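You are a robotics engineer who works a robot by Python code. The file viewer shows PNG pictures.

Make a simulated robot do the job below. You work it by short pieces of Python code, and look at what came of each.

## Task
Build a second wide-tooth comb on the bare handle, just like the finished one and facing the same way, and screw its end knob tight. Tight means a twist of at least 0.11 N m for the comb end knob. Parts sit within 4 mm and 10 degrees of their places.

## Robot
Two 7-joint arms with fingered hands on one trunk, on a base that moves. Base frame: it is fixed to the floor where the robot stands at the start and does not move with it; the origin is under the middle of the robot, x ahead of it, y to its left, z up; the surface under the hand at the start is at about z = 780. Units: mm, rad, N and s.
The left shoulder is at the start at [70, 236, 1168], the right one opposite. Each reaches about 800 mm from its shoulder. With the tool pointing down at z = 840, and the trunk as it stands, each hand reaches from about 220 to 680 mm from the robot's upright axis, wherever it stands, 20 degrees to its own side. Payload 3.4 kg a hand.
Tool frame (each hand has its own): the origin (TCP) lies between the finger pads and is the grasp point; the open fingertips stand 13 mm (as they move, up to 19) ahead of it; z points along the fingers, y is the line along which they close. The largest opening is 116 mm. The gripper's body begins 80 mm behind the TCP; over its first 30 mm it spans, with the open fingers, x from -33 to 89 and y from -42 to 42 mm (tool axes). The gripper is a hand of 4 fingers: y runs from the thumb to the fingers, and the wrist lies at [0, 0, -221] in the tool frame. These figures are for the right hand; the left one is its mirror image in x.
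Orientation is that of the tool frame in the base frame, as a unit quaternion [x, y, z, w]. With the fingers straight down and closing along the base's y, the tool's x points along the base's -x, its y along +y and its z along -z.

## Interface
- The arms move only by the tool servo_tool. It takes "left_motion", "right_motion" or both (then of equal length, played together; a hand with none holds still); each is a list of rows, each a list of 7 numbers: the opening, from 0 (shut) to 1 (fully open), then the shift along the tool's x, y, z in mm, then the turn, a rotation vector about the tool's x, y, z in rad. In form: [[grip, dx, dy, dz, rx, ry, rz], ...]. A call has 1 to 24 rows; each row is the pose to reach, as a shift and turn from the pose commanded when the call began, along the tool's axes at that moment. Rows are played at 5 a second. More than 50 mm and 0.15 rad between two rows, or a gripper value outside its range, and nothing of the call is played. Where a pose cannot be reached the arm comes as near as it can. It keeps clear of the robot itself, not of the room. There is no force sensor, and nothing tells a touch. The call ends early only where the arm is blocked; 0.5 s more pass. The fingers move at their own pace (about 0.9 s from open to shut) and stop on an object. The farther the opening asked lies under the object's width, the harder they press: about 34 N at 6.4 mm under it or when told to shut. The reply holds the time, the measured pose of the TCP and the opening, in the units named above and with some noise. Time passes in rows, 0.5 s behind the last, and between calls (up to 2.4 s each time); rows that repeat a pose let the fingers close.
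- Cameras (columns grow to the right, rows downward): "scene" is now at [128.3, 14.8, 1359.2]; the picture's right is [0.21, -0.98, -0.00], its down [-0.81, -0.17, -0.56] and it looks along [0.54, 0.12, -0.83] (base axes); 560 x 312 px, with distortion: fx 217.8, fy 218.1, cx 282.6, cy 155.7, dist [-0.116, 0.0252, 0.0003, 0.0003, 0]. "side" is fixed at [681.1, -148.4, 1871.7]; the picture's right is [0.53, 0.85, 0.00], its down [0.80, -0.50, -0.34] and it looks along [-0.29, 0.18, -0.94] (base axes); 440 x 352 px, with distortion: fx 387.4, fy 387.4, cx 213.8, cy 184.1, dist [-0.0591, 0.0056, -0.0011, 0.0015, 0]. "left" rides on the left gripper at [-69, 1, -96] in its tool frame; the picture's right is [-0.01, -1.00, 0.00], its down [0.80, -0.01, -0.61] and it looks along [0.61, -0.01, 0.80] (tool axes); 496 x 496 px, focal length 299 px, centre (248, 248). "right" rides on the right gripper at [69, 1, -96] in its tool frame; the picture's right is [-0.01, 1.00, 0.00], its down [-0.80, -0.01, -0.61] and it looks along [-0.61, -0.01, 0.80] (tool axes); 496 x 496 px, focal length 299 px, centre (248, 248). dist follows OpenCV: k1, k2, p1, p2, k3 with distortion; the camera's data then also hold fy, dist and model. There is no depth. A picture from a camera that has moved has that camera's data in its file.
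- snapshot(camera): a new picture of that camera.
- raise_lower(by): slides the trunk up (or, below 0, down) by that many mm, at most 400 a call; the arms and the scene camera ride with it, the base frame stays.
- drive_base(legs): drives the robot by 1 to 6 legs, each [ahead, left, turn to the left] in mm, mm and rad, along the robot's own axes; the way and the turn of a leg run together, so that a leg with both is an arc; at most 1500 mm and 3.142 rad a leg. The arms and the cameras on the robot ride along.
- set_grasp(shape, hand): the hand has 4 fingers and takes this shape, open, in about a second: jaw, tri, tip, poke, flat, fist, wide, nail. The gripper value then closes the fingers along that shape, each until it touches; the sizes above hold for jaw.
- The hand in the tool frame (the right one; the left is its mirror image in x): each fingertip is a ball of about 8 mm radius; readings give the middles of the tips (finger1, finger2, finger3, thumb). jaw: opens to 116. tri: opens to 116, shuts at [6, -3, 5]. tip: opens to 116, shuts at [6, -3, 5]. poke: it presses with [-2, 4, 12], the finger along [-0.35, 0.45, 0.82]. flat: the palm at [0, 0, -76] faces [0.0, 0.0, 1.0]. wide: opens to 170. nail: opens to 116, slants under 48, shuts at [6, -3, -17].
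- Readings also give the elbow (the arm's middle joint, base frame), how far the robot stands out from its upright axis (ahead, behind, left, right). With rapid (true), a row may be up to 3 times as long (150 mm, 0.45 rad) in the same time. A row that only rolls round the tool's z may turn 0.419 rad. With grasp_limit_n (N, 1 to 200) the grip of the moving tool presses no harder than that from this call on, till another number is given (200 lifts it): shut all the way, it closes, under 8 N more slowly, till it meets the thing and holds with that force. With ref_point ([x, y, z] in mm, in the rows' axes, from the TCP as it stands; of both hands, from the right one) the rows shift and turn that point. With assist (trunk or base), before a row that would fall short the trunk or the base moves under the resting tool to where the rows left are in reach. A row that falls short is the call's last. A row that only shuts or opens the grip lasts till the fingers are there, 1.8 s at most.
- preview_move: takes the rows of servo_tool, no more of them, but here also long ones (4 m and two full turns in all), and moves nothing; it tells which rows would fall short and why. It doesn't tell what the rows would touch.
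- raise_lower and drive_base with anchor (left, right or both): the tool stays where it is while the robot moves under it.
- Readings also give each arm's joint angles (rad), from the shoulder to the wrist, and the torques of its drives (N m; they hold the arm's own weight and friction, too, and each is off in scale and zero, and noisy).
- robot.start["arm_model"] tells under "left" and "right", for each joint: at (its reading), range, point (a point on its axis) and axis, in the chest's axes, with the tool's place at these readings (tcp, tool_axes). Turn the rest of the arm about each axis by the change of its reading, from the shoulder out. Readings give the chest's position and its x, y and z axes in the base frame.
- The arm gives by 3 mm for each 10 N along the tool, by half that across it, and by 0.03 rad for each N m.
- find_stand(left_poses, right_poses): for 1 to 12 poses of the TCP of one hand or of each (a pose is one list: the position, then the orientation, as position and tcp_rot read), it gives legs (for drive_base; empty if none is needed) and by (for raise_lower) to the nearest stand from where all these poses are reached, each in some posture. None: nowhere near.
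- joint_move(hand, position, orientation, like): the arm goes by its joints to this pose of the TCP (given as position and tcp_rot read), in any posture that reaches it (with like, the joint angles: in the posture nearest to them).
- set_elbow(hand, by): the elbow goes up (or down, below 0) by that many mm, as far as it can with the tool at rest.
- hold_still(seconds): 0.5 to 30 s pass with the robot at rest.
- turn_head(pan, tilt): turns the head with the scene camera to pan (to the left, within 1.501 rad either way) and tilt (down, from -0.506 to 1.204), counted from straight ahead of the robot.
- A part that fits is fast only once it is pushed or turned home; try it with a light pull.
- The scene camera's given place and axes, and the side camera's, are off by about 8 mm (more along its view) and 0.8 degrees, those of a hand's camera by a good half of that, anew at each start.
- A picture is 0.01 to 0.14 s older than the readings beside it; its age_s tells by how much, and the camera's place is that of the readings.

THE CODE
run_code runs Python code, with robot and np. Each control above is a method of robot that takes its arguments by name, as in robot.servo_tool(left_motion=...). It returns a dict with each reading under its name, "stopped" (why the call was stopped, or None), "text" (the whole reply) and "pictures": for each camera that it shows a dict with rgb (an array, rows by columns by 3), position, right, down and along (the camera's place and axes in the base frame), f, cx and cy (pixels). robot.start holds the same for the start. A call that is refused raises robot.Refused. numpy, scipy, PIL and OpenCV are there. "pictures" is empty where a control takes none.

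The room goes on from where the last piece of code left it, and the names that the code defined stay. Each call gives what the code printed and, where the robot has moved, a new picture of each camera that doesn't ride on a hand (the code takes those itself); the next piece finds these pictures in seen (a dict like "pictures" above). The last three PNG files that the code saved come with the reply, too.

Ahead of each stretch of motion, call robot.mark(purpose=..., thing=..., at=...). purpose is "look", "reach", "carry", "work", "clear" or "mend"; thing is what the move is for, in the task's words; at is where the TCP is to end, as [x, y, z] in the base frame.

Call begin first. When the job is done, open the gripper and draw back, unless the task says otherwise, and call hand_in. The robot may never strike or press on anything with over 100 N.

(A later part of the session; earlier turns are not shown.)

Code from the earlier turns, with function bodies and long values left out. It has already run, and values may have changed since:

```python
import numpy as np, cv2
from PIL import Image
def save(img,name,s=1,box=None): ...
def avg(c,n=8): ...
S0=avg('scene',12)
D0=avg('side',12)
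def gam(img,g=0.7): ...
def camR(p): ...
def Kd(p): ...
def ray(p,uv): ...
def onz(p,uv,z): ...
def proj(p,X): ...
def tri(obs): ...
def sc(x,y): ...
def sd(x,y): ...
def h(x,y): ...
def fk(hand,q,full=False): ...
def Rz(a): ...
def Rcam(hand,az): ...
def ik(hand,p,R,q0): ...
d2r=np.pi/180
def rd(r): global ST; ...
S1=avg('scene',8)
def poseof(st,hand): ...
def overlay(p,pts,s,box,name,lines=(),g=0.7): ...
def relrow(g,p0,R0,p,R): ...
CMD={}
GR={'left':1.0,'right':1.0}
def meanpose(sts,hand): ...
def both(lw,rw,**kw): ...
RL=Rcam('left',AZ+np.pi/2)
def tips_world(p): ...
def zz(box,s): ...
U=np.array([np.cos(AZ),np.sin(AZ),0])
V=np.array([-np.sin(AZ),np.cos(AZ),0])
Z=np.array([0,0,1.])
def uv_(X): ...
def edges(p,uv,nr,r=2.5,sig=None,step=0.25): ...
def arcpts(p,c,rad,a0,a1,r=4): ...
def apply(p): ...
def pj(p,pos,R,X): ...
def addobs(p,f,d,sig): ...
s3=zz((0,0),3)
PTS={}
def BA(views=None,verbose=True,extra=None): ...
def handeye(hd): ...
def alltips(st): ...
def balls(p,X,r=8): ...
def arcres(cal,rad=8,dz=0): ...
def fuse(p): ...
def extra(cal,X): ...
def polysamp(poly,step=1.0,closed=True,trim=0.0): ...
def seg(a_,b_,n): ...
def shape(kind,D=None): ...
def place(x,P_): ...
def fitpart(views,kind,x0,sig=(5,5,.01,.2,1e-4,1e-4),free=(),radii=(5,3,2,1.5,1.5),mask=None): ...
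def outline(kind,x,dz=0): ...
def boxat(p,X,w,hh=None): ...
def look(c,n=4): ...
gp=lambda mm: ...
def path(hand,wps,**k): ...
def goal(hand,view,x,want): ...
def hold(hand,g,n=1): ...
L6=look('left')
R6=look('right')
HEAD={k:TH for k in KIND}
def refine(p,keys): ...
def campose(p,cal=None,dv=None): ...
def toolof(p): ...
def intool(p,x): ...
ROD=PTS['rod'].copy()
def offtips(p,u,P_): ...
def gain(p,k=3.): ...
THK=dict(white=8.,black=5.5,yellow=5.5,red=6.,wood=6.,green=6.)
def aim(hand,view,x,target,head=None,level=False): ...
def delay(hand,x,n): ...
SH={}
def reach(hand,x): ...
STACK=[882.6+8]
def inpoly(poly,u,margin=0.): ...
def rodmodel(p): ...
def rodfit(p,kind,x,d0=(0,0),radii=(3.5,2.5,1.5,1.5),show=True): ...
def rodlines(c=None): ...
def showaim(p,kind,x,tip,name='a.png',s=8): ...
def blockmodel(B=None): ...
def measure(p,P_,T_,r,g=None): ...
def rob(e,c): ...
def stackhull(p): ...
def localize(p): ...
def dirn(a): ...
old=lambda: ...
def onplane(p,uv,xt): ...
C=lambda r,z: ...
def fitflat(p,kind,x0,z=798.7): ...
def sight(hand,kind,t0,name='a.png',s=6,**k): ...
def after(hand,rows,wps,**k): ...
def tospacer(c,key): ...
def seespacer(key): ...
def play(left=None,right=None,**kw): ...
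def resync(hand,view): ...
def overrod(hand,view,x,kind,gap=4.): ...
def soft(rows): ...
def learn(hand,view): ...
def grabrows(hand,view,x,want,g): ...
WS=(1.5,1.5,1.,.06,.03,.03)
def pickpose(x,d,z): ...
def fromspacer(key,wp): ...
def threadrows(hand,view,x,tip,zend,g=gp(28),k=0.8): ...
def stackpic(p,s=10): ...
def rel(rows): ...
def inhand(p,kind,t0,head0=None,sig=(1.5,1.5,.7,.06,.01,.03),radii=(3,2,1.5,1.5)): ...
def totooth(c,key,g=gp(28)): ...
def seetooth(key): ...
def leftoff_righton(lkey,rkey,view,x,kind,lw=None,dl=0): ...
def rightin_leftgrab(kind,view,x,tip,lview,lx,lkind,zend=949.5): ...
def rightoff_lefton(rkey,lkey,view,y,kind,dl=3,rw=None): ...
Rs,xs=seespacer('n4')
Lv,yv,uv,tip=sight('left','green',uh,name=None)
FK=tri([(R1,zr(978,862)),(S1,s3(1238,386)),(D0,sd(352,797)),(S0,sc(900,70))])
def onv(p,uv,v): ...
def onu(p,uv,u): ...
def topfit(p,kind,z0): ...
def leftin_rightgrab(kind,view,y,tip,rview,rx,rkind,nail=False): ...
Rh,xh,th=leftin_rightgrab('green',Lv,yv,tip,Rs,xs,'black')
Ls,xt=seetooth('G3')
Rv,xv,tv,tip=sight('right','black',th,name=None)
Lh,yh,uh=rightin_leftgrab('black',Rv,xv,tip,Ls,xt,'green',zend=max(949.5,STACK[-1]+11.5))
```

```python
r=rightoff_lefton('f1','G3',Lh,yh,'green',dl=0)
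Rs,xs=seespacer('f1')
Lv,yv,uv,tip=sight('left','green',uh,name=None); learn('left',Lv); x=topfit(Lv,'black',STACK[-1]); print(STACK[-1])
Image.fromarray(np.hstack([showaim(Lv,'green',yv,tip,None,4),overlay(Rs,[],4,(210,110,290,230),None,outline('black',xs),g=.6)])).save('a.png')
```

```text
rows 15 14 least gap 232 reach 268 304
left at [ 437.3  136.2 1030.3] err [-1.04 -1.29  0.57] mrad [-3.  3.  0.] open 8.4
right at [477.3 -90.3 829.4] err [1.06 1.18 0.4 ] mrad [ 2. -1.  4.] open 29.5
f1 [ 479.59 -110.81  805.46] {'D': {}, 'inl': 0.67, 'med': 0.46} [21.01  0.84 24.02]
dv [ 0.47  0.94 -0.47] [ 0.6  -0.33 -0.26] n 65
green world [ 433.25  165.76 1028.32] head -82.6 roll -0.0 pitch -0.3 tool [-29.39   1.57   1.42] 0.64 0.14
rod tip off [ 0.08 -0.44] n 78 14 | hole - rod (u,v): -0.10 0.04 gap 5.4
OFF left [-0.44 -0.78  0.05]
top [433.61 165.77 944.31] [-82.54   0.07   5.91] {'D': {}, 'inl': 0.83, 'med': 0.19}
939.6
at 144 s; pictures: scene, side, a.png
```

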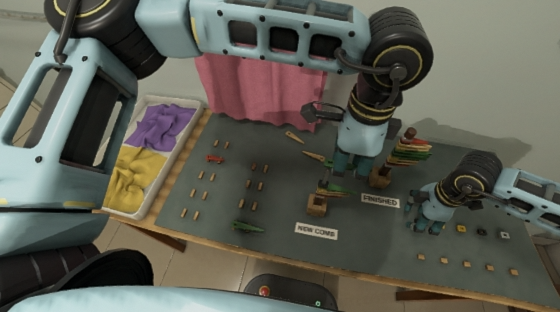

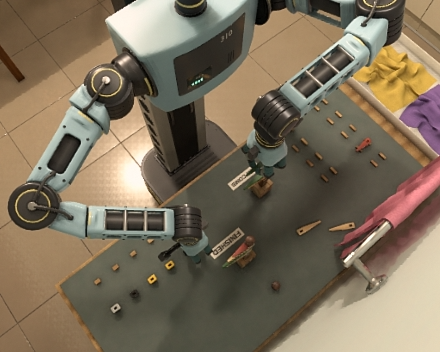

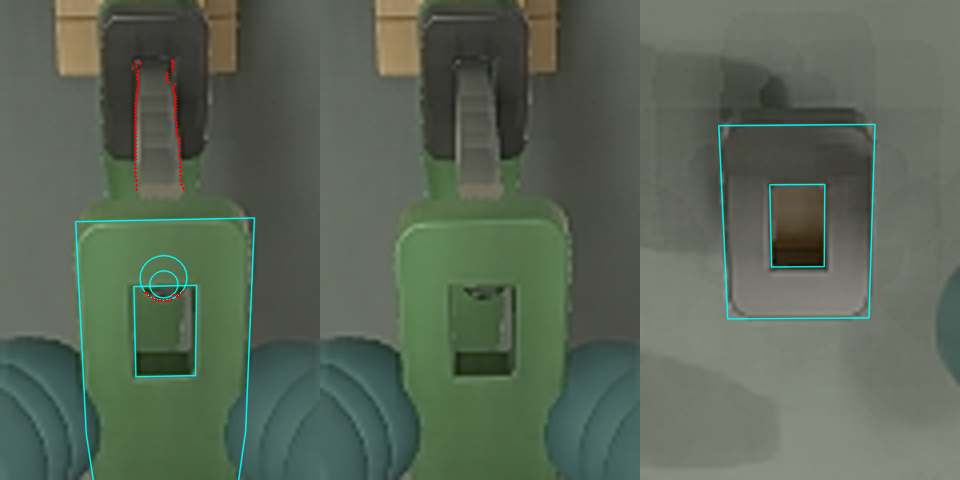

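```python
Rh,xh,th=leftin_rightgrab('green',Lv,yv,tip,Rs,xs,'black')
```

```text
zend 951.1
left at [437.4 138.2 950.5] err [-0.97  0.74 -0.55] mrad [-1.  1.  2.] open 27.9
right at [475.8 -92.5 806.6] err [0.14 1.09 0.12] mrad [ 2. -1.  1.] open 9.2
[[19.5, 12.7, 3.4], [-19.3, 5.0, 3.9], [-18.8, -5.6, 4.5], [19.1, -14.6, 2.8]]
black world [ 479.05 -110.84  805.9 ] head -84.1 roll 0.1 pitch 2.7 tool [18.8  -0.19  0.47] 0.61 0.22
at 149 s; pictures: scene, side, a.png
```

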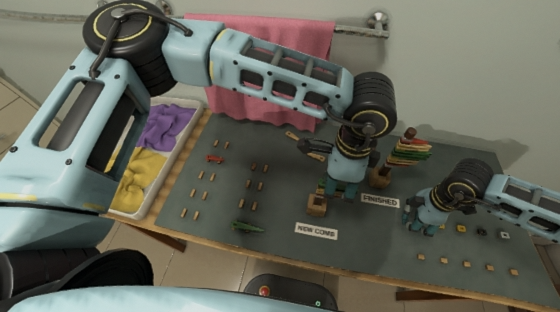

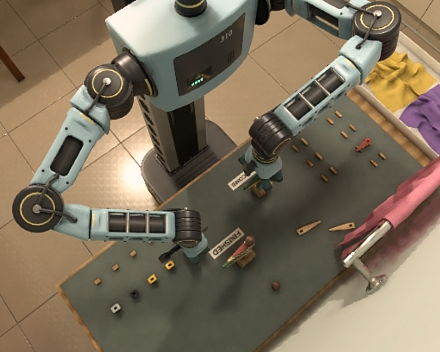

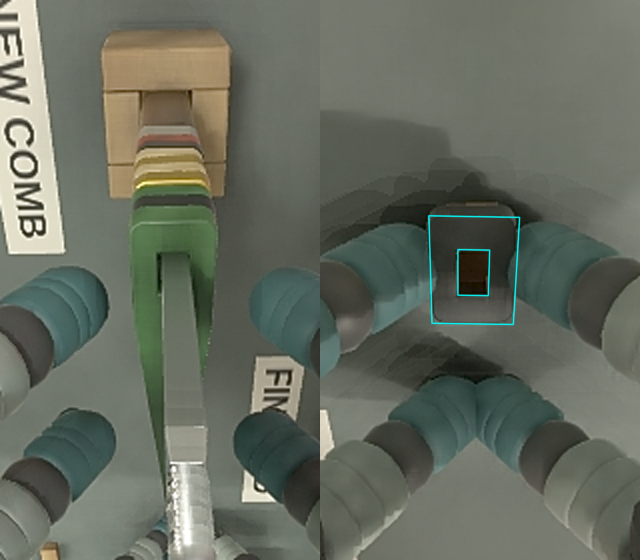

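```python
r=leftoff_righton('G1','f1',Rh,xh,'black',dl=2)
Ls,xt=seetooth('G1')
Rv,xv,tv,tip=sight('right','black',th,name=None); learn('right',Rv)
Image.fromarray(np.hstack([showaim(Rv,'black',xv,tip,None,4),overlay(Ls,[],2,(180,100,340,340),None,outline('green',xt),g=.7)])).save('a.png')
```

```text
rows 13 16 least gap 154 reach 245 309
left at [321.6 327.  827.7] err [-0.21  2.16 -1.3 ] mrad [-1. -2.  1.] open 27.8
right at [ 429.8  184.5 1028.1] err [-1.55  0.69  2.18] mrad [ 2. -1.  4.] open 9.2
G1 [318.49 353.31 806.09] head -82.5 {'D': {}, 'inl': 0.77, 'med': 0.36} [-27.63   0.17  21.74]
dv [-0.43  0.54 -0.  ] [ 0.36  0.3  -0.33] n 50
black world [ 433.03  167.37 1026.88] head -80.6 roll 0.1 pitch -0.1 tool [18.46 -0.59  0.64] 0.53 0.19
rod tip off [-0.07 -0.8 ] n 68 0 | hole - rod (u,v): 0.03 2.03 gap 4.0
OFF right [-1.79  1.71  1.6 ]
at 153 s; pictures: scene, side, a.png
```

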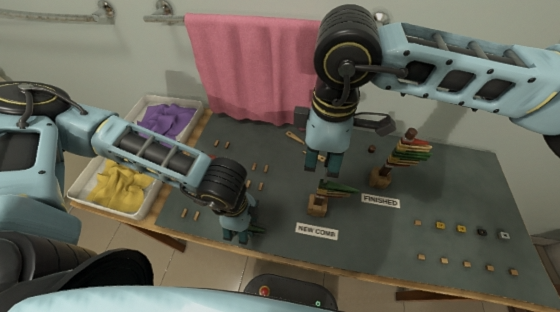

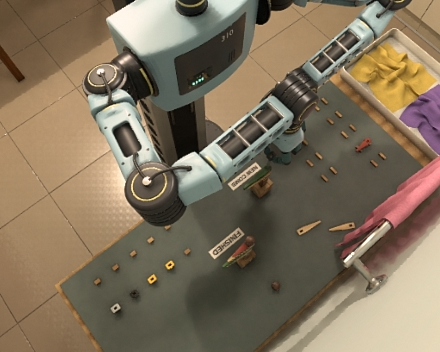

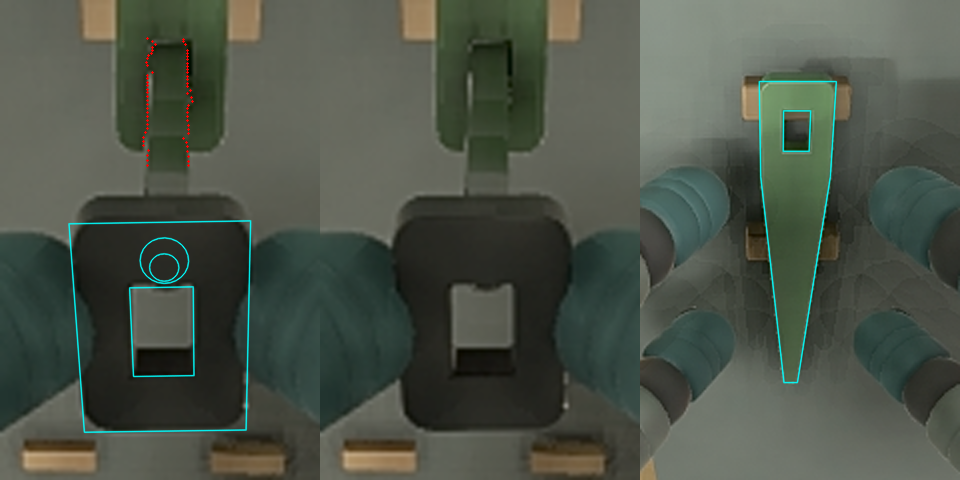

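```python
Lh,yh,uh=rightin_leftgrab('black',Rv,xv,tip+0.5*V-0.2*U,Ls,xt,'green',zend=STACK[-1]+13)
```

```text
left at [322.1 324.1 807.5] err [ 0.34  0.15 -1.36] mrad [-1. -2.  1.] open 11.4
right at [430.9 184.  959.3] err [-0.96  1.34  2.3 ] mrad [ 0. -3.  4.] open 26.2
[[-19.2, 12.6, 4.5], [17.7, 9.5, 4.0], [19.2, -12.3, 4.1], [-18.7, -13.6, 4.0]]
green world [318.36 352.16 806.16] head -81.4 roll -0.0 pitch -0.0 tool [-28.2   -0.58   1.23] 0.59 0.22
at 157 s; pictures: scene, side, a.png
```

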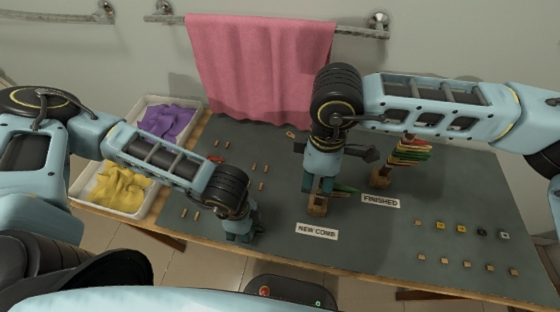

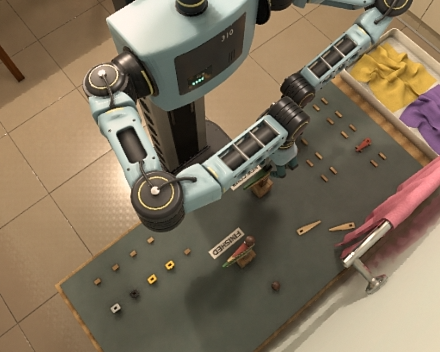

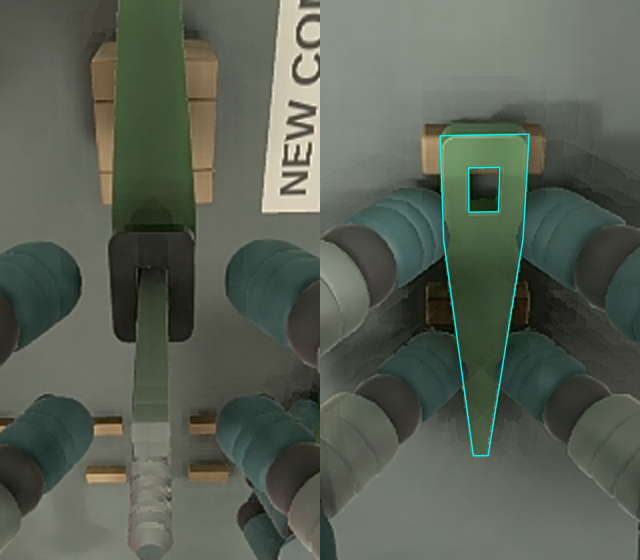

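```python
r=rightoff_lefton('f2','G1',Lh,yh,'green',dl=3)
Rs,xs=seespacer('f2')
Lv,yv,uv,tip=sight('left','green',uh,name=None); learn('left',Lv); x=topfit(Lv,'black',STACK[-1]+3); print(STACK[-1])
Image.fromarray(np.hstack([showaim(Lv,'green',yv,tip,None,4),overlay(Rs,[],4,(210,110,290,230),None,outline('yellow',xs),g=.6)])).save('a.png')
```

```text
rows 16 15 least gap 154 reach 247 306
left at [ 436.1  138.4 1027.4] err [ 0.02 -0.45 -1.29] mrad [-1. -1.  2.] open 11.5
right at [ 484.7 -151.9  830.9] err [ 0.88 -0.88  1.9 ] mrad [0. 0. 1.] open 26.2
f2 [ 486.4  -170.4   805.77] {'D': {}, 'inl': 0.76, 'med': 0.44} [19.33  0.89 25.17]
dv [ 0.02  0.8  -0.44] [ 0.5  -0.03 -0.2 ] n 65
green world [ 433.02  167.15 1026.6 ] head -82.5 roll -0.0 pitch 0.2 tool [-28.57  -0.26   1.27] 0.68 0.19
rod tip off [ 0.08 -0.48] n 51 20 | hole - rod (u,v): -0.16 1.49 gap 3.7
OFF left [-0.25 -0.12 -0.8 ]
top [433.49 166.43 951.66] [-83.07  -0.05   0.26] {'D': {}, 'inl': 0.74, 'med': 0.22}
951.6
at 162 s; pictures: scene, side, a.png
```

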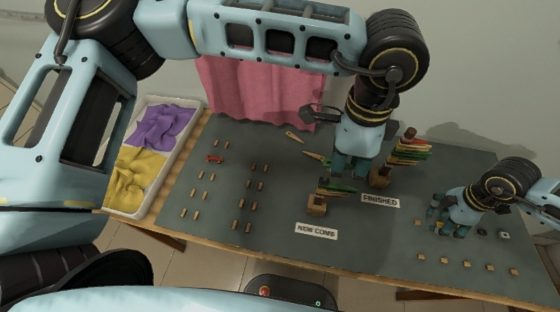

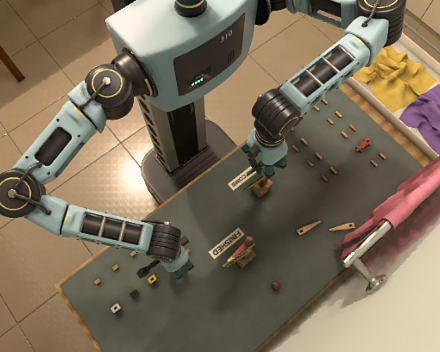

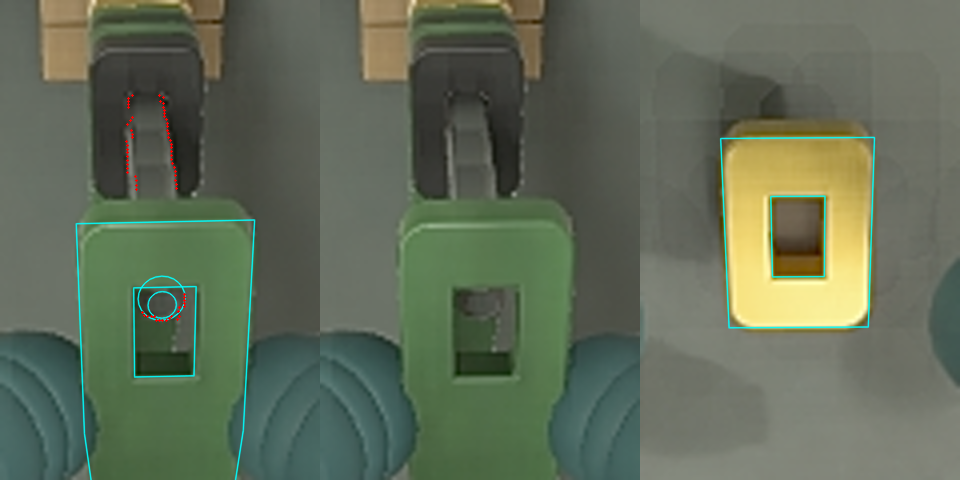

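```python
Rh,xh,th=leftin_rightgrab('green',Lv,yv,tip,Rs,xs,'yellow')
for k in 'CD':
    x,i=fitpart([R6,L6] if k=='C' else [R6],'wood',[*PTS[k][:2],798.9,HEAD[k]],sig=(2,2,.3,.05,1e-4,1e-4)); print(k,x,x[3]/d2r,i); PTS[k]=x[:3]; HEAD[k]=x[3]
print('towel',tri([(S1,s3(943,391)),(D0,sd(775,828)),(R6,h(40,253)),(L6,h(876,443))]))
S=look('scene',6); D=look('side',6)
overlay(S,[],4,(170,0,400,180),'b.png',outline('wood',[*PTS['C'],HEAD['C'],0,0])+outline('wood',[*PTS['D'],HEAD['D'],0,0]),g=.7)
overlay(D,[],4,(270,130,440,320),'c.png',outline('wood',[*PTS['C'],HEAD['C'],0,0])+outline('wood',[*PTS['D'],HEAD['D'],0,0]),g=.9)
```

```text
zend 963.1
left at [435.7 137.7 963.2] err [-0.57  0.03 -0.7 ] mrad [-1. -1.  6.] open 28.5
right at [ 482.7 -150.5  807.2] err [-0.28  0.96  1.87] mrad [0. 0. 1.] open 8.2
[[20.1, 13.6, 4.1], [-19.4, 5.0, 2.6], [-19.3, -6.0, 3.5], [18.5, -14.1, 3.5]]
yellow world [ 486.81 -170.26  806.36] head -82.7 roll 0.0 pitch 1.7 tool [19.86 -0.5   0.8 ] 0.53 0.2
C [662.17 318.68 797.96  -1.93   0.     0.  ] -110.85535058141517 {'D': {}, 'inl': 1.0, 'med': 0.18}
D [599.42 190.15 798.88   1.47   0.     0.  ] 84.41128399333451 {'D': {}, 'inl': 1.0, 'med': 0.14}
towel (array([683.1 , 238.73, 810.52]), [array([-0.5,  1.1]), array([-0.4,  0.2]), array([-1.4,  1. ]), array([1.7, 1.2])])
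at 166 s; pictures: scene, side, a.png, b.png, c.png
```

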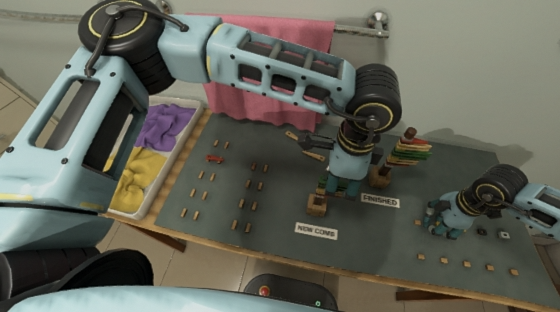

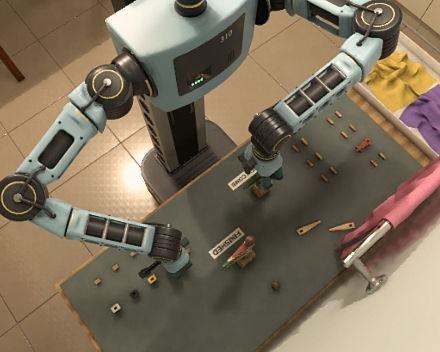

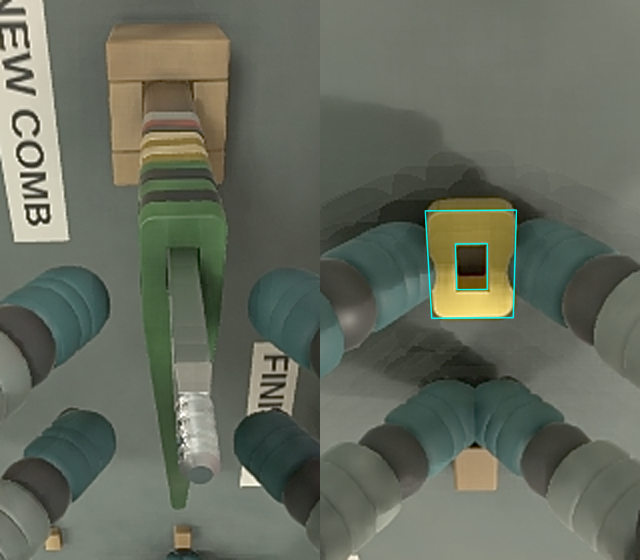

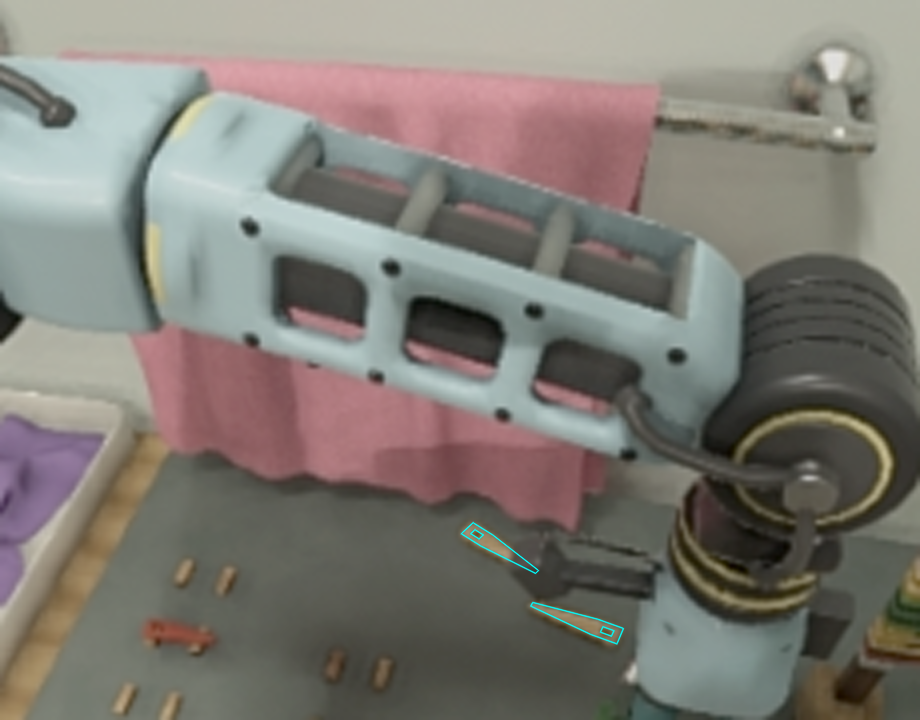

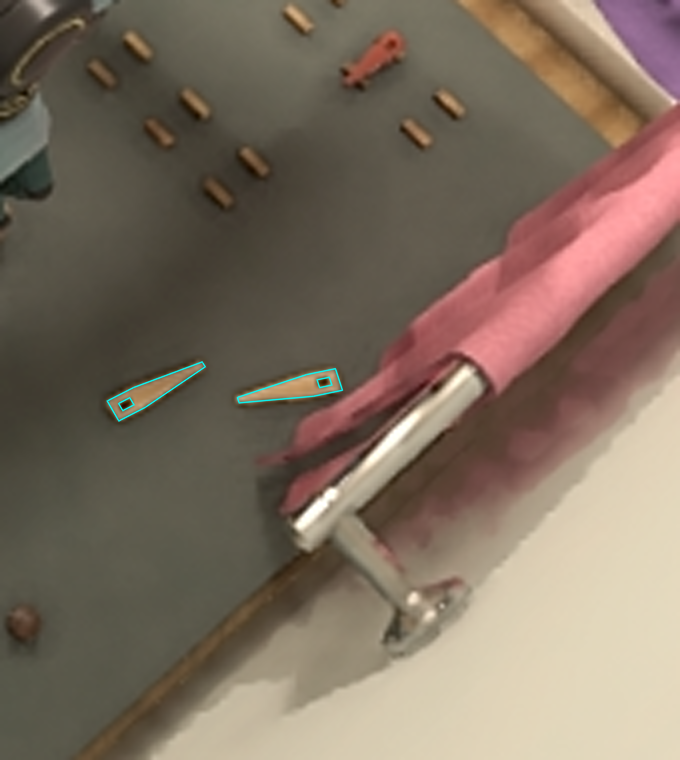

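```python
z4=zz((270,130),4); UV=np.array([U,V]).T
print('side',(onz(D,[z4(*q) for q in ((255,462),(295,445),(300,420),(340,405),(380,370),(385,350),(440,300),(505,250),(510,225))],808)@UV).round().tolist())
print('R6',(onz(R6,[h(*q) for q in ((40,253),(42,295),(72,335),(72,365),(64,395),(80,415),(112,440),(120,470))],808)@UV).round().tolist())
print('L6',(onz(L6,[h(*q) for q in ((876,443),(905,410),(910,385),(940,355),(985,310),(975,270),(990,240))],808)@UV).round().tolist())
print('scene',(onz(S1,[s3(*q) for q in ((943,391),(905,388),(880,371),(830,372),(800,362),(770,364),(735,352),(690,343))],808)@UV).round().tolist())
s4=zz((170,0),4)
print('rail end',tri([(S,s4(873,135)),(D,z4(305,535)),(S0,(297,6))])[0]@np.array([U,V,Z]).T,'towel top corner',tri([(S,s4(657,88)),(D,z4(470,360))])[0]@np.array([U,V,Z]).T)
for k in 'CD': print(k,PTS[k]@UV,(PTS[k]+64*dirn(HEAD[k]))@UV)
print('knob',PTS['knob']@UV,'finished',FK[0]@UV,'rod',ROD@UV,'shoulders',SH['left']@UV,SH['right']@UV)
print('mat far edge',(onz(S1,[s3(*q) for q in ((965,366),(1100,385),(1400,428))],793)@UV).round().tolist())
```

```text
side [[706.0, 150.0], [715.0, 180.0], [705.0, 195.0], [716.0, 224.0], [716.0, 264.0], [709.0, 278.0], [709.0, 336.0], [713.0, 401.0], [703.0, 418.0]]
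R6 [[708.0, 150.0], [718.0, 173.0], [711.0, 198.0], [719.0, 218.0], [734.0, 239.0], [730.0, 254.0], [716.0, 274.0], [720.0, 299.0]]
L6 [[707.0, 150.0], [716.0, 176.0], [712.0, 194.0], [722.0, 215.0], [735.0, 243.0], [718.0, 267.0], [719.0, 283.0]]
scene [[715.0, 149.0], [711.0, 191.0], [731.0, 223.0], [718.0, 279.0], [727.0, 317.0], [717.0, 351.0], [728.0, 397.0], [732.0, 456.0]]
rail end [ 729.88   20.09 1147.99] towel top corner [ 722.2   139.52 1159.61]
C [697.3  231.96] [667.1  175.53]
D [618.72 112.44] [632.99 174.83]
knob [683.69 -44.36] finished [569.98 -59.76] rod [450.83 109.76] shoulders [161.86 363.09] [ 162.35 -109.13]
mat far edge [[773.0, 128.0], [776.0, -32.0], [788.0, -396.0]]
at 166 s; pictures: none, as the robot has not moved
```

```python
def uvz(u,v,z): return u*U+v*V+z*Z
robot.mark(purpose='clear',thing='green tooth',at=CMD['left'][0].tolist())
rd(robot.set_grasp(shape='nail',hand='left')); GR['left']=1.
c,Rc=CMD['left']; g=gp(28)
lw=path('left',[(np.r_[c[:2],1036],Rc,gp(60)),(uvz(470,235,1034),Rz(-25*d2r)@RL,g),(uvz(530,305,950),Rz(-110*d2r)@RL,g)],rnd=12,wmax=.145); print(rel(lw))
r=leftoff_righton(None,'f2',Rh,xh,'yellow',lw=lw,dl=4); print(ST['left_joint angles'])
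Rv,xv,tv,tip=sight('right','yellow',th,s=4); learn('right',Rv)
```

```text
[[-1, -29, 980], [-1, -29, 1012], [2, -11, 1035], [7, 29, 1035], [12, 69, 1035], [17, 109, 1034], [23, 129, 1029], [28, 136, 1021], [34, 142, 1013], [40, 149, 1005], [45, 156, 998], [51, 162, 990], [57, 169, 982], [62, 175, 974], [68, 182, 966], [74, 189, 958], [77, 193, 953], [79, 195, 950]]
rows 18 19 least gap 177 reach 345 307
left at [487.3 371.7 949.7] err [ 0.35  1.83 -0.3 ] mrad [-2. -2.  1.] open 28.3
right at [ 430.4  184.9 1025.6] err [-1.59  0.82 -1.04] mrad [0. 0. 1.] open 8.3
[1.674, 0.892, -1.696, 1.962, -1.531, 1.501, -0.857]
dv [-0.08  0.28  0.14] [ 0.2   0.06 -0.07] n 48
yellow world [ 433.56  165.16 1025.93] head -82.5 roll 0.1 pitch 1.5 tool [19.84 -0.51  0.43] 0.66 0.31
rod tip off [-0.17 -0.16] n 50 19 | hole - rod (u,v): 0.38 -0.88 gap 3.0
OFF right [-1.46  0.69 -0.26]
at 172 s; pictures: scene, side, a.png
```

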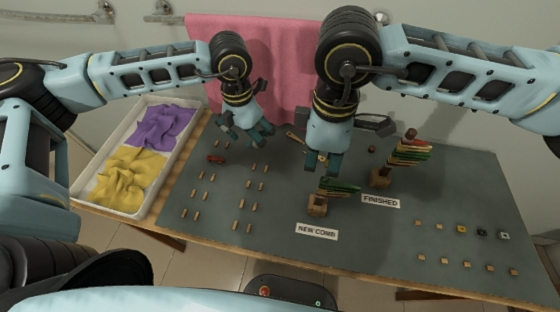

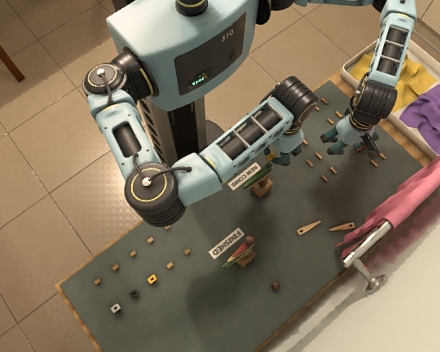

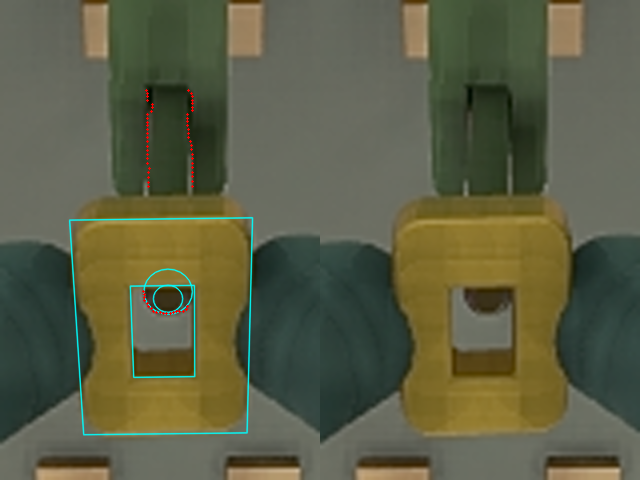

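```python
rightin_leftgrab('yellow',Rv,xv,tip,None,None,None,zend=STACK[-1]+12)
xd=np.r_[PTS['D'],HEAD['D'],0,0]
pD,RD=pickpose(xd,33,802); c,Rc=CMD['left']
Rmid=Rz(-60*d2r)@Rc
wl=delay('left',soft(path('left',[(pD+[0,0,60]-18*U+10*V,Rz(6*d2r)@RD,gp(28)),(pD,RD,gp(28))],rnd=10,wmax=.14)),4)
wr=path('right',tospacer(CMD['right'][0],'f3'),rnd=12); print(rel(wl),len(wr))
robot.mark(purpose='reach',thing='wooden tooth',at=pD.tolist())
r=play(wl,wr); print(ST['left_joint angles'])
Rs,xs=seespacer('f3')
Ld=look('left',3); xd=fitflat(Ld,'wood',xd,z=799.1)
overlay(Ld,[],1.5,(0,60,496,440),'b.png',outline('wood',xd),g=.7)
```

```text
right at [431.2 185.6 969.9] err [-0.46  0.86  0.04] mrad [0. 0. 5.] open 29.6
[[-19.2, 22.2, -17.1], [19.2, 21.9, -16.3], [18.6, -22.0, -17.5], [-19.2, -22.2, -18.2]]
[[79, 195, 950], [79, 195, 950], [79, 195, 950], [79, 195, 950], [82, 189, 946], [89, 177, 939], [97, 161, 930], [105, 145, 921], [113, 130, 912], [121, 114, 903], [129, 99, 894], [137, 83, 885], [145, 68, 875], [153, 52, 866], [163, 41, 841], [171, 37, 815], [174, 36, 806], [175, 35, 802]] 16
left at [602.6 223.6 803.5] err [-0.03  0.61  1.5 ] mrad [ 4.  1. -0.] open 28.3
right at [ 490.7 -208.1  830.6] err [-0.82  2.64  1.6 ] mrad [0. 0. 1.] open 29.5
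[1.374, 0.106, -1.777, 1.023, -1.627, 1.278, -2.423]
f3 [ 493.99 -228.99  805.48] {'D': {}, 'inl': 0.79, 'med': 0.28} [20.73 -0.5  24.79]
[598.77 189.96 799.69] head 84.4 {'D': {}, 'inl': 0.95, 'med': 0.18} [-33.15  -0.29   3.64]
at 180 s; pictures: scene, side, a.png, b.png
```

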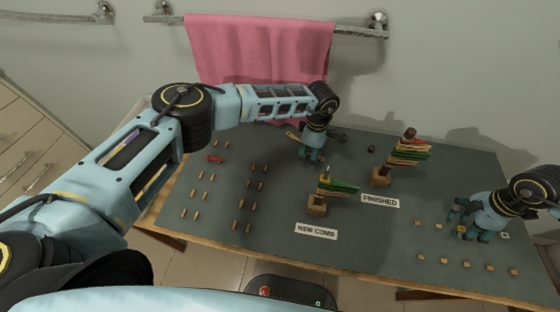

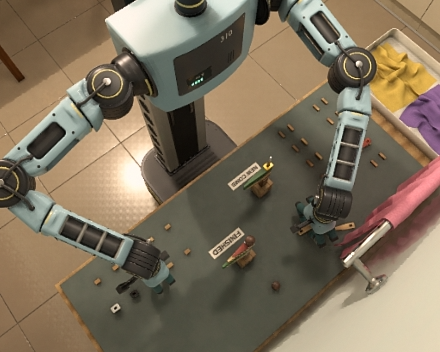

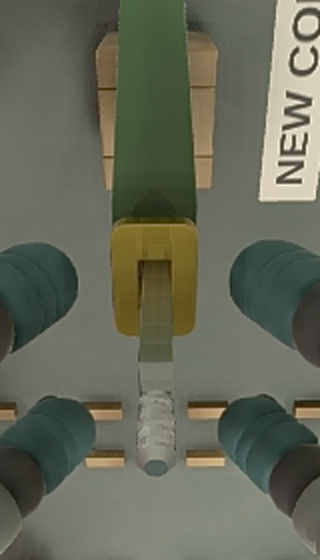

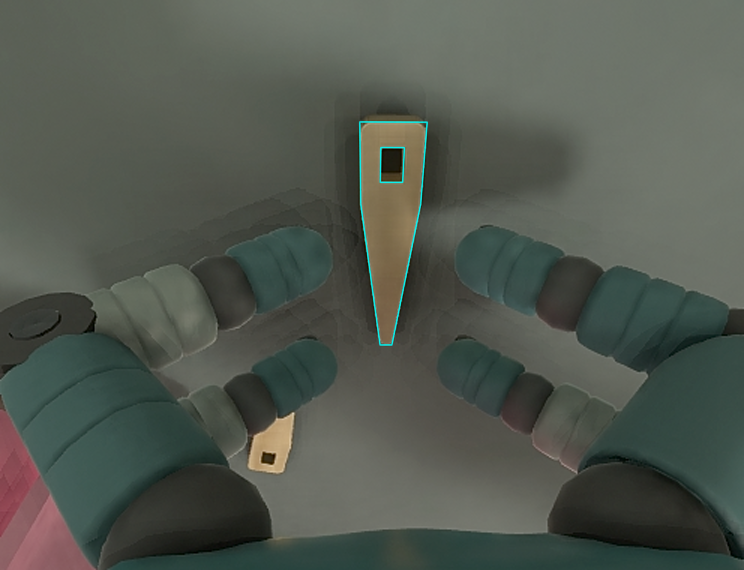

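```python
def nailpick(view,x,wr=None,d=32):
    gL=goal('left',view,x,[-d,0,-15.4]); Rc=CMD['left'][1]
    rows=path('left',[(gL,Rc,gp(28))],n=4); rows+=[rows[-1]]+[(gL,Rc,0.)]*9
    robot.mark(purpose='reach',thing='wooden tooth',at=gL.tolist())
    play(rows,wr,grasp_limit_n=10); print(ST['t'],ST['left_fingertips'])
    p=look('left',3); y,u,_=inhand(p,'wood',[-d,0,-13.5],sig=WS); return p,y,u
def naillift(u):
    c,Rc=CMD['left']
    robot.mark(purpose='carry',thing='wooden tooth',at=(c+[0,0,28]).tolist())
    play([(c+[0,0,z],Rc,0.) for z in (2,5,9,15,22,28)]); print(ST['left_fingertips'])
    p=look('left',4); y,u,_=inhand(p,'wood',u+[0,0,1],sig=WS); return p,y,u
Lp,yp,up=nailpick(Ld,xd,grabrows('right',Rs,xs,[19,0,1.5],gp(28)))
ft=np.array(ST['left_fingertips']); print('near gap',ft[0,1]-ft[3,1])
if ft[0,1]-ft[3,1]<24.5: Lh,yh,uh=naillift(up)
else: Lh=Lp; yh=yp
Rh=look('right',4); xh,th,_=inhand(Rh,'yellow',[19.5,0,1.])
Image.fromarray(np.hstack([overlay(Lp,[],2,(170,110,350,350),None,g=.7),overlay(Lh,[],2,(170,110,350,350),None,outline('wood',yh),g=.7),overlay(Rh,[],2,(170,90,330,330),None,outline('yellow',xh),g=.7)])).save('a.png')
```

```text
left at [602.9 222.2 785.2] err [0.67 0.33 2.24] mrad [-1.  1. -0.] open 7.5
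right at [ 492.7 -211.8  807.4] err [0.46 0.59 1.69] mrad [ 2. -1.  1.] open 10.1
184.1 [[-18.4, 10.9, -19.3], [18.8, 8.2, -18.5], [19.0, -8.0, -19.6], [-19.3, -12.2, -18.9]]
wood world [599.21 189.3  798.89] head 84.3 roll -0.3 pitch -0.7 tool [-32.17   0.15 -13.55] 0.63 0.17
near gap 23.1
left at [604.2 223.2 810.1] err [ 1.97  1.33 -0.86] mrad [1. 1. 3.] open 5.3
[[-19.2, 10.7, -18.4], [19.4, 7.8, -18.1], [18.7, -7.6, -17.5], [-19.0, -11.6, -18.9]]
wood world [600.65 189.17 822.67] head 84.4 roll 0.0 pitch 1.0 tool [-32.41   0.03 -12.28] 0.57 0.27
yellow world [ 497.37 -231.99  805.84] head -83.1 roll -0.0 pitch 0.0 tool [20.35 -1.14  1.32] 0.59 0.15
at 186 s; pictures: scene, side, a.png
```

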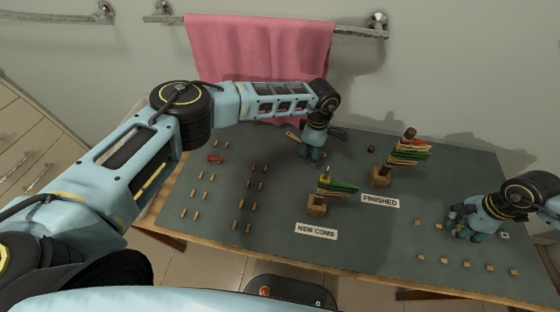

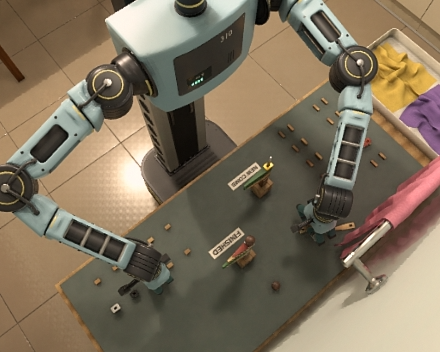

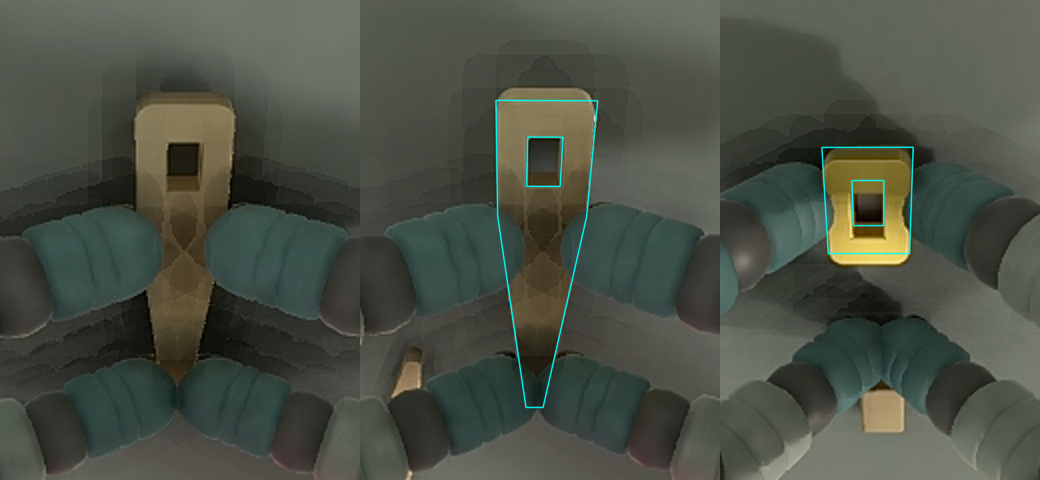

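```python
def inhand(p,kind,t0,head0=None,sig=(1.5,1.5,.7,.06,.01,.03),radii=(2.5,2,1.5,1.5)):
    pm,Rm=toolof(p); best=None; g=gain(p)
    if head0 is None: head0=np.arctan2(Rm[1,0],Rm[0,0])
    for dx,dy in ((0,0),(0,-1.5),(0,1.5),(-1.5,0),(1.5,0),(-1.5,-1.5),(-1.5,1.5),(0,-3),(0,3)):
        x,i=fitpart([g],kind,[*(pm+Rm@(np.array(t0,float)+[dx,dy,0])),head0],sig=sig,mask=offtips,radii=radii)
        if best is None or i['inl']>best[1]['inl']+.02: best=(x,i)
    x,i=best; t,Rt=intool(p,x); print(kind,'world',x[:3],'head %.1f roll %.1f pitch %.1f'%tuple(x[3:]/d2r),'tool',t,i['inl'],i['med'])
    return x,t,Rt
xh,th,_=inhand(Rh,'yellow',[18.3,-1.2,1.])
pL,RLc,wp=overrod('left',Lh,yh,'wood',4.5); c,Rc=CMD['left']
wl=soft(path('left',[(uvz(585,190,870),Rz(50*d2r)@Rc,0.),(uvz(510,250,985),Rz(130*d2r)@Rc,0.)]+wp,rnd=8,wmax=.147,vmax=38)); print(len(wl),rel(wl))
robot.mark(purpose='carry',thing='wooden tooth',at=pL.tolist())
k=len(wl)-14
r=play(wl[:k]); r=play(wl[k:]); print(ST['left_joint angles'],ST['left_fingertips'])
Lv,yv,uv,tip=sight('left','wood',uh,name=None,sig=WS); learn('left',Lv); x=topfit(Lv,'yellow',STACK[-1]+2); print(STACK[-1])
Image.fromarray(np.hstack([showaim(Lv,'wood',yv,tip,None,4),overlay(Rh,[],4,(210,130,290,250),None,outline('yellow',xh),g=.6)])).save('a.png')
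```

```text
yellow world [ 497.12 -229.8   806.24] head -83.2 roll 0.0 pitch 0.2 tool [18.15 -1.17  0.92] 0.57 0.12
29 [[172, 37, 815], [167, 43, 823], [160, 51, 832], [153, 58, 842], [147, 66, 852], [140, 74, 862], [133, 81, 872], [125, 87, 884], [118, 94, 896], [110, 100, 907], [102, 106, 919], [94, 112, 931], [87, 118, 943], [79, 125, 955], [71, 131, 967], [63, 137, 979], [56, 135, 988], [48, 125, 995], [40, 115, 1002], [32, 105, 1008], [25, 95, 1015], [17, 85, 1022], [9, 74, 1028], [2, 63, 1035], [0, 31, 1036], [0, -6, 1035], [0, -26, 1027], [0, -31, 1019], [0, -32, 1016]]
left at [488.  304.9 966.8] err [ 0.93  0.03 -0.01] mrad [-0.  2.  2.] open 5.2
left at [ 437.2  135.8 1015.6] err [-0.54  1.68 -0.42] mrad [ 2. -1. -2.] open 4.5
[1.85, 0.183, -1.621, 1.785, -1.304, 1.515, 1.588] [[-20.0, 11.1, -16.7], [19.1, 7.7, -18.3], [19.4, -7.4, -18.2], [-19.6, -10.8, -18.6]]
dv [ 0.24 -0.4  -0.29] [-0.25 -0.15 -0.16] n 63
wood world [ 433.14  166.77 1026.84] head -82.4 roll 0.4 pitch -0.2 tool [-32.76   0.68 -11.19] 0.62 0.23
rod tip off [-0.07 -0.27] n 41 19 | hole - rod (u,v): 0.06 0.89 gap 3.9
OFF left [ 0.21  0.25 -0.41]
top [433.8  165.65 967.25] [-82.76  -0.04   2.2 ] {'D': {}, 'inl': 0.66, 'med': 0.13}
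963.6
at 194 s; pictures: scene, side, a.png
```

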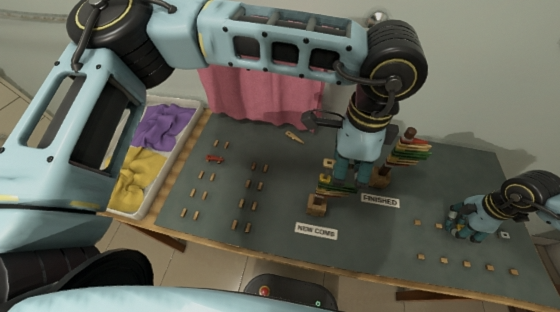

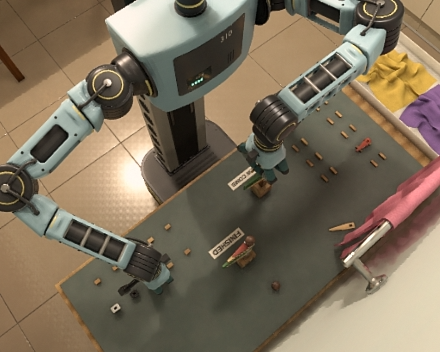

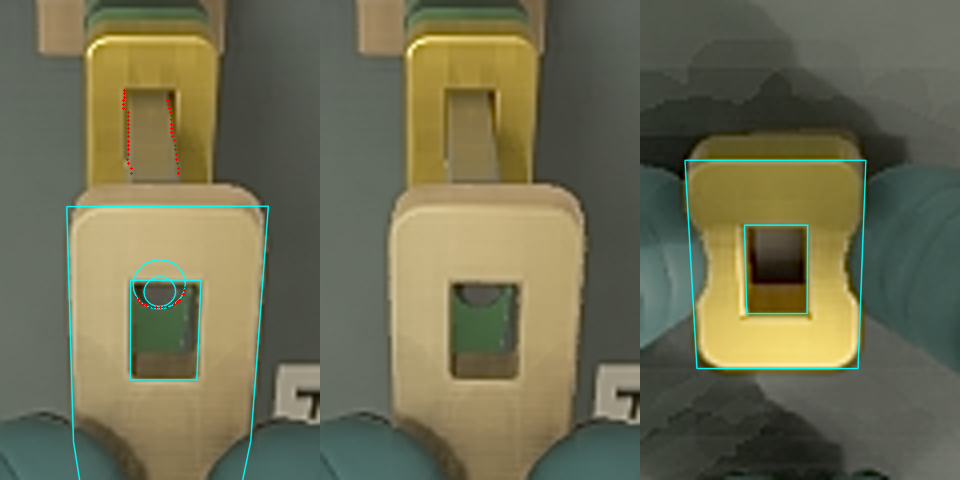

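```python
rows=threadrows('left',Lv,yv,tip,962.5)
robot.mark(purpose='carry',thing='wooden tooth',at=rows[-1][0].tolist())
play(rows); STACK.append(STACK[-1]+6); im=overlay(look('left',2),[],1.7,(170,50,330,330),None,g=.7)
c,Rc=CMD['left']; g=gp(28)
lw=path('left',[(np.r_[c[:2],1036],Rc,g),(uvz(465,225,1034),Rz(20*d2r)@RL,g),(uvz(540,300,930),Rz(70*d2r)@RL,g)],rnd=12,wmax=.145)
r=leftoff_righton(None,'f3',Rh,xh,'yellow',lw=lw,dl=1); print(ST['left_joint angles'])
Rv,xv,tv,tip=sight('right','yellow',th,name=None); learn('right',Rv)
im2=showaim(Rv,'yellow',xv,tip,None,4); Image.fromarray(np.hstack([cv2.resize(im,(274,480)),im2])).save('a.png')
```

```text
left at [436.7 134.  963.6] err [-0.94  0.61  0.69] mrad [ 1. -1.  4.] open 27.3
rows 14 17 least gap 173 reach 345 307
left at [497.4 364.8 928.3] err [-0.1  -1.38 -1.7 ] mrad [-4.  0. -3.] open 27.3
right at [ 429.3  186.1 1029.3] err [-1.75  2.81  0.68] mrad [0. 0. 0.] open 10.0
[1.754, 0.831, -1.854, 1.909, -1.501, 1.389, 2.272]
dv [-0.16  0.05 -0.01] [ 0.06  0.1  -0.05] n 48
yellow world [ 433.54  167.7  1028.18] head -82.9 roll -0.0 pitch 1.6 tool [18.08 -1.44  0.79] 0.66 0.25
rod tip off [-0.55 -0.34] n 37 0 | hole - rod (u,v): 1.05 1.82 gap 5.3
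OFF right [-1.39  2.13  0.36]
at 202 s; pictures: scene, side, a.png
```

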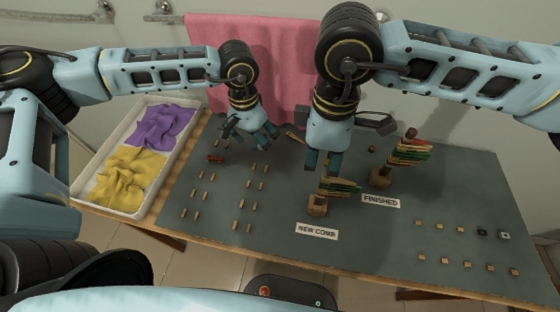

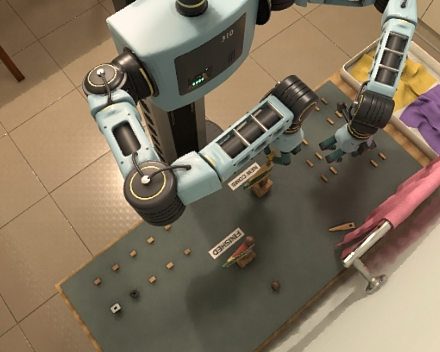

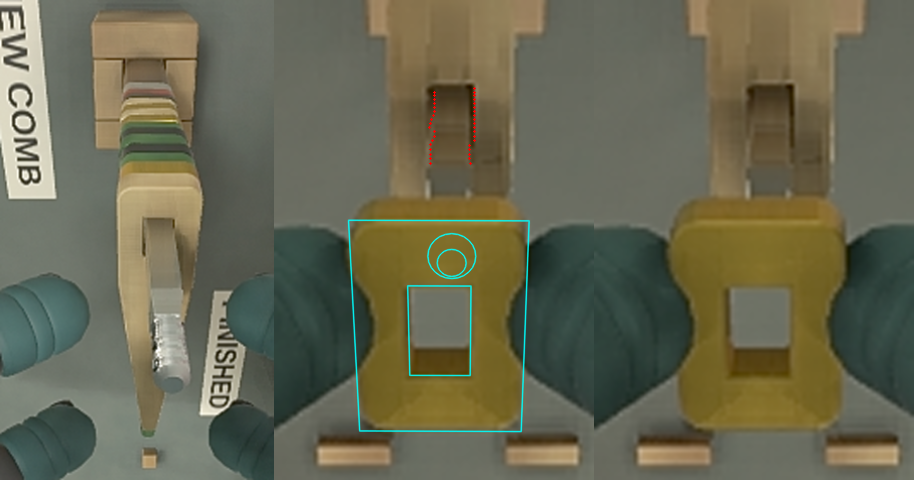

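```python
rightin_leftgrab('yellow',Rv,xv,tip+0.15*V,None,None,None,zend=STACK[-1]+13)
wr=path('right',tospacer(CMD['right'][0],'f4'),rnd=12)
robot.mark(purpose='reach',thing='black spacer',at=wr[-1][0].tolist())
play(right=wr); Rs,xs=seespacer('f4')
wr=grabrows('right',Rs,xs,[19,0,1.5],gp(28))
play(right=wr,grasp_limit_n=10); Rh=look('right',4); xh,th,_=inhand(Rh,'black',[19,0,1.])
robot.mark(purpose='reach',thing='wooden tooth',at=uvz(700,205,805).tolist())
r=rd(robot.set_grasp(shape='poke',hand='left')); print(r['text'])
Lk=look('left',3); Sk=look('scene',4)
overlay(Lk,[],1.5,(0,0,496,496),'b.png',balls(Lk,tips_world(Lk)),g=.7)
Image.fromarray(np.hstack([overlay(Sk,[],5,(195,50,305,170),None,balls(Sk,tips_world(Lk)),g=.7),overlay(Rh,[],5,(210,130,290,250),None,outline('black',xh),g=.6)])).save('c.png')
```

```text
right at [431.  183.6 983.6] err [0.67 1.76 1.36] mrad [1. 2. 4.] open 29.6
[[-18.7, 21.8, -16.8], [18.9, 22.3, -17.3], [19.5, -21.8, -17.3], [-19.2, -22.1, -16.9]]
right at [ 500.  -268.5  828.7] err [ 0.47  1.23 -0.3 ] mrad [1. 2. 1.] open 28.4
f4 [ 501.65 -288.72  804.2 ] {'D': {}, 'inl': 0.59, 'med': 0.27} [19.96  1.54 24.66]
right at [ 499.9 -269.6  807.1] err [1.78 1.28 1.26] mrad [1. 2. 1.] open 6.2
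black world [ 500.34 -288.39  806.14] head -83.4 roll 0.0 pitch 0.9 tool [18.79  1.68  0.87] 0.54 0.16
t: 215.0
left_position: [497.8, 364.4, 928.9]
left_tcp_rot: [0.994, -0.112, 0.0, 0.001]
left_opening: 0.1
left_shape: poke
left_fingertips: [[-19.0, 11.2, -16.5], [19.6, 12.0, -17.2], [19.0, -12.1, -16.8], [-2.1, 1.4, 5.8]]
left_joint angles: [1.763, 0.827, -1.869, 1.908, -1.499, 1.379, 2.272]
left_joint torques: [9.88, -0.28, 8.31, -1.58, -0.15, 0.22, 0.09]
left_elbow: [293.7, 586.9, 1206.1]
right_position: [499.9, -269.6, 807.1]
right_tcp_rot: [0.751, -0.66, -0.001, 0.0]
right_opening: 6.1
right_shape: tip
right_fingertips: [[19.3, 15.5, 4.4], [-19.1, 5.7, 3.6], [-19.3, -5.9, 3.4], [18.5, -10.8, 3.1]]
right_joint angles: [1.288, 1.564, -1.751, 1.833, -1.7, 1.126, 0.297]
right_joint torques: [5.96, 2.65, 5.53, 0.77, 0.1, 0.04, -0.11]
right_elbow: [239.0, -357.1, 1164.4]
trunk travel left (down, up): [-680.0, 260.0]
robot x, y, heading: [72.2, 135.0, 0.128]
stands out: [498.0, 263.0, 488.0, 567.0]
chest position: [79.5, 135.1, 1176.8]
chest axes: [[0.9917, 0.1282, -0.0022], [-0.1282, 0.9917, 0.0008], [0.0023, -0.0005, 1.0]]
head pan, tilt: [0.213, 0.977]
at 215 s; pictures: scene, side, a.png, b.png, c.png
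```

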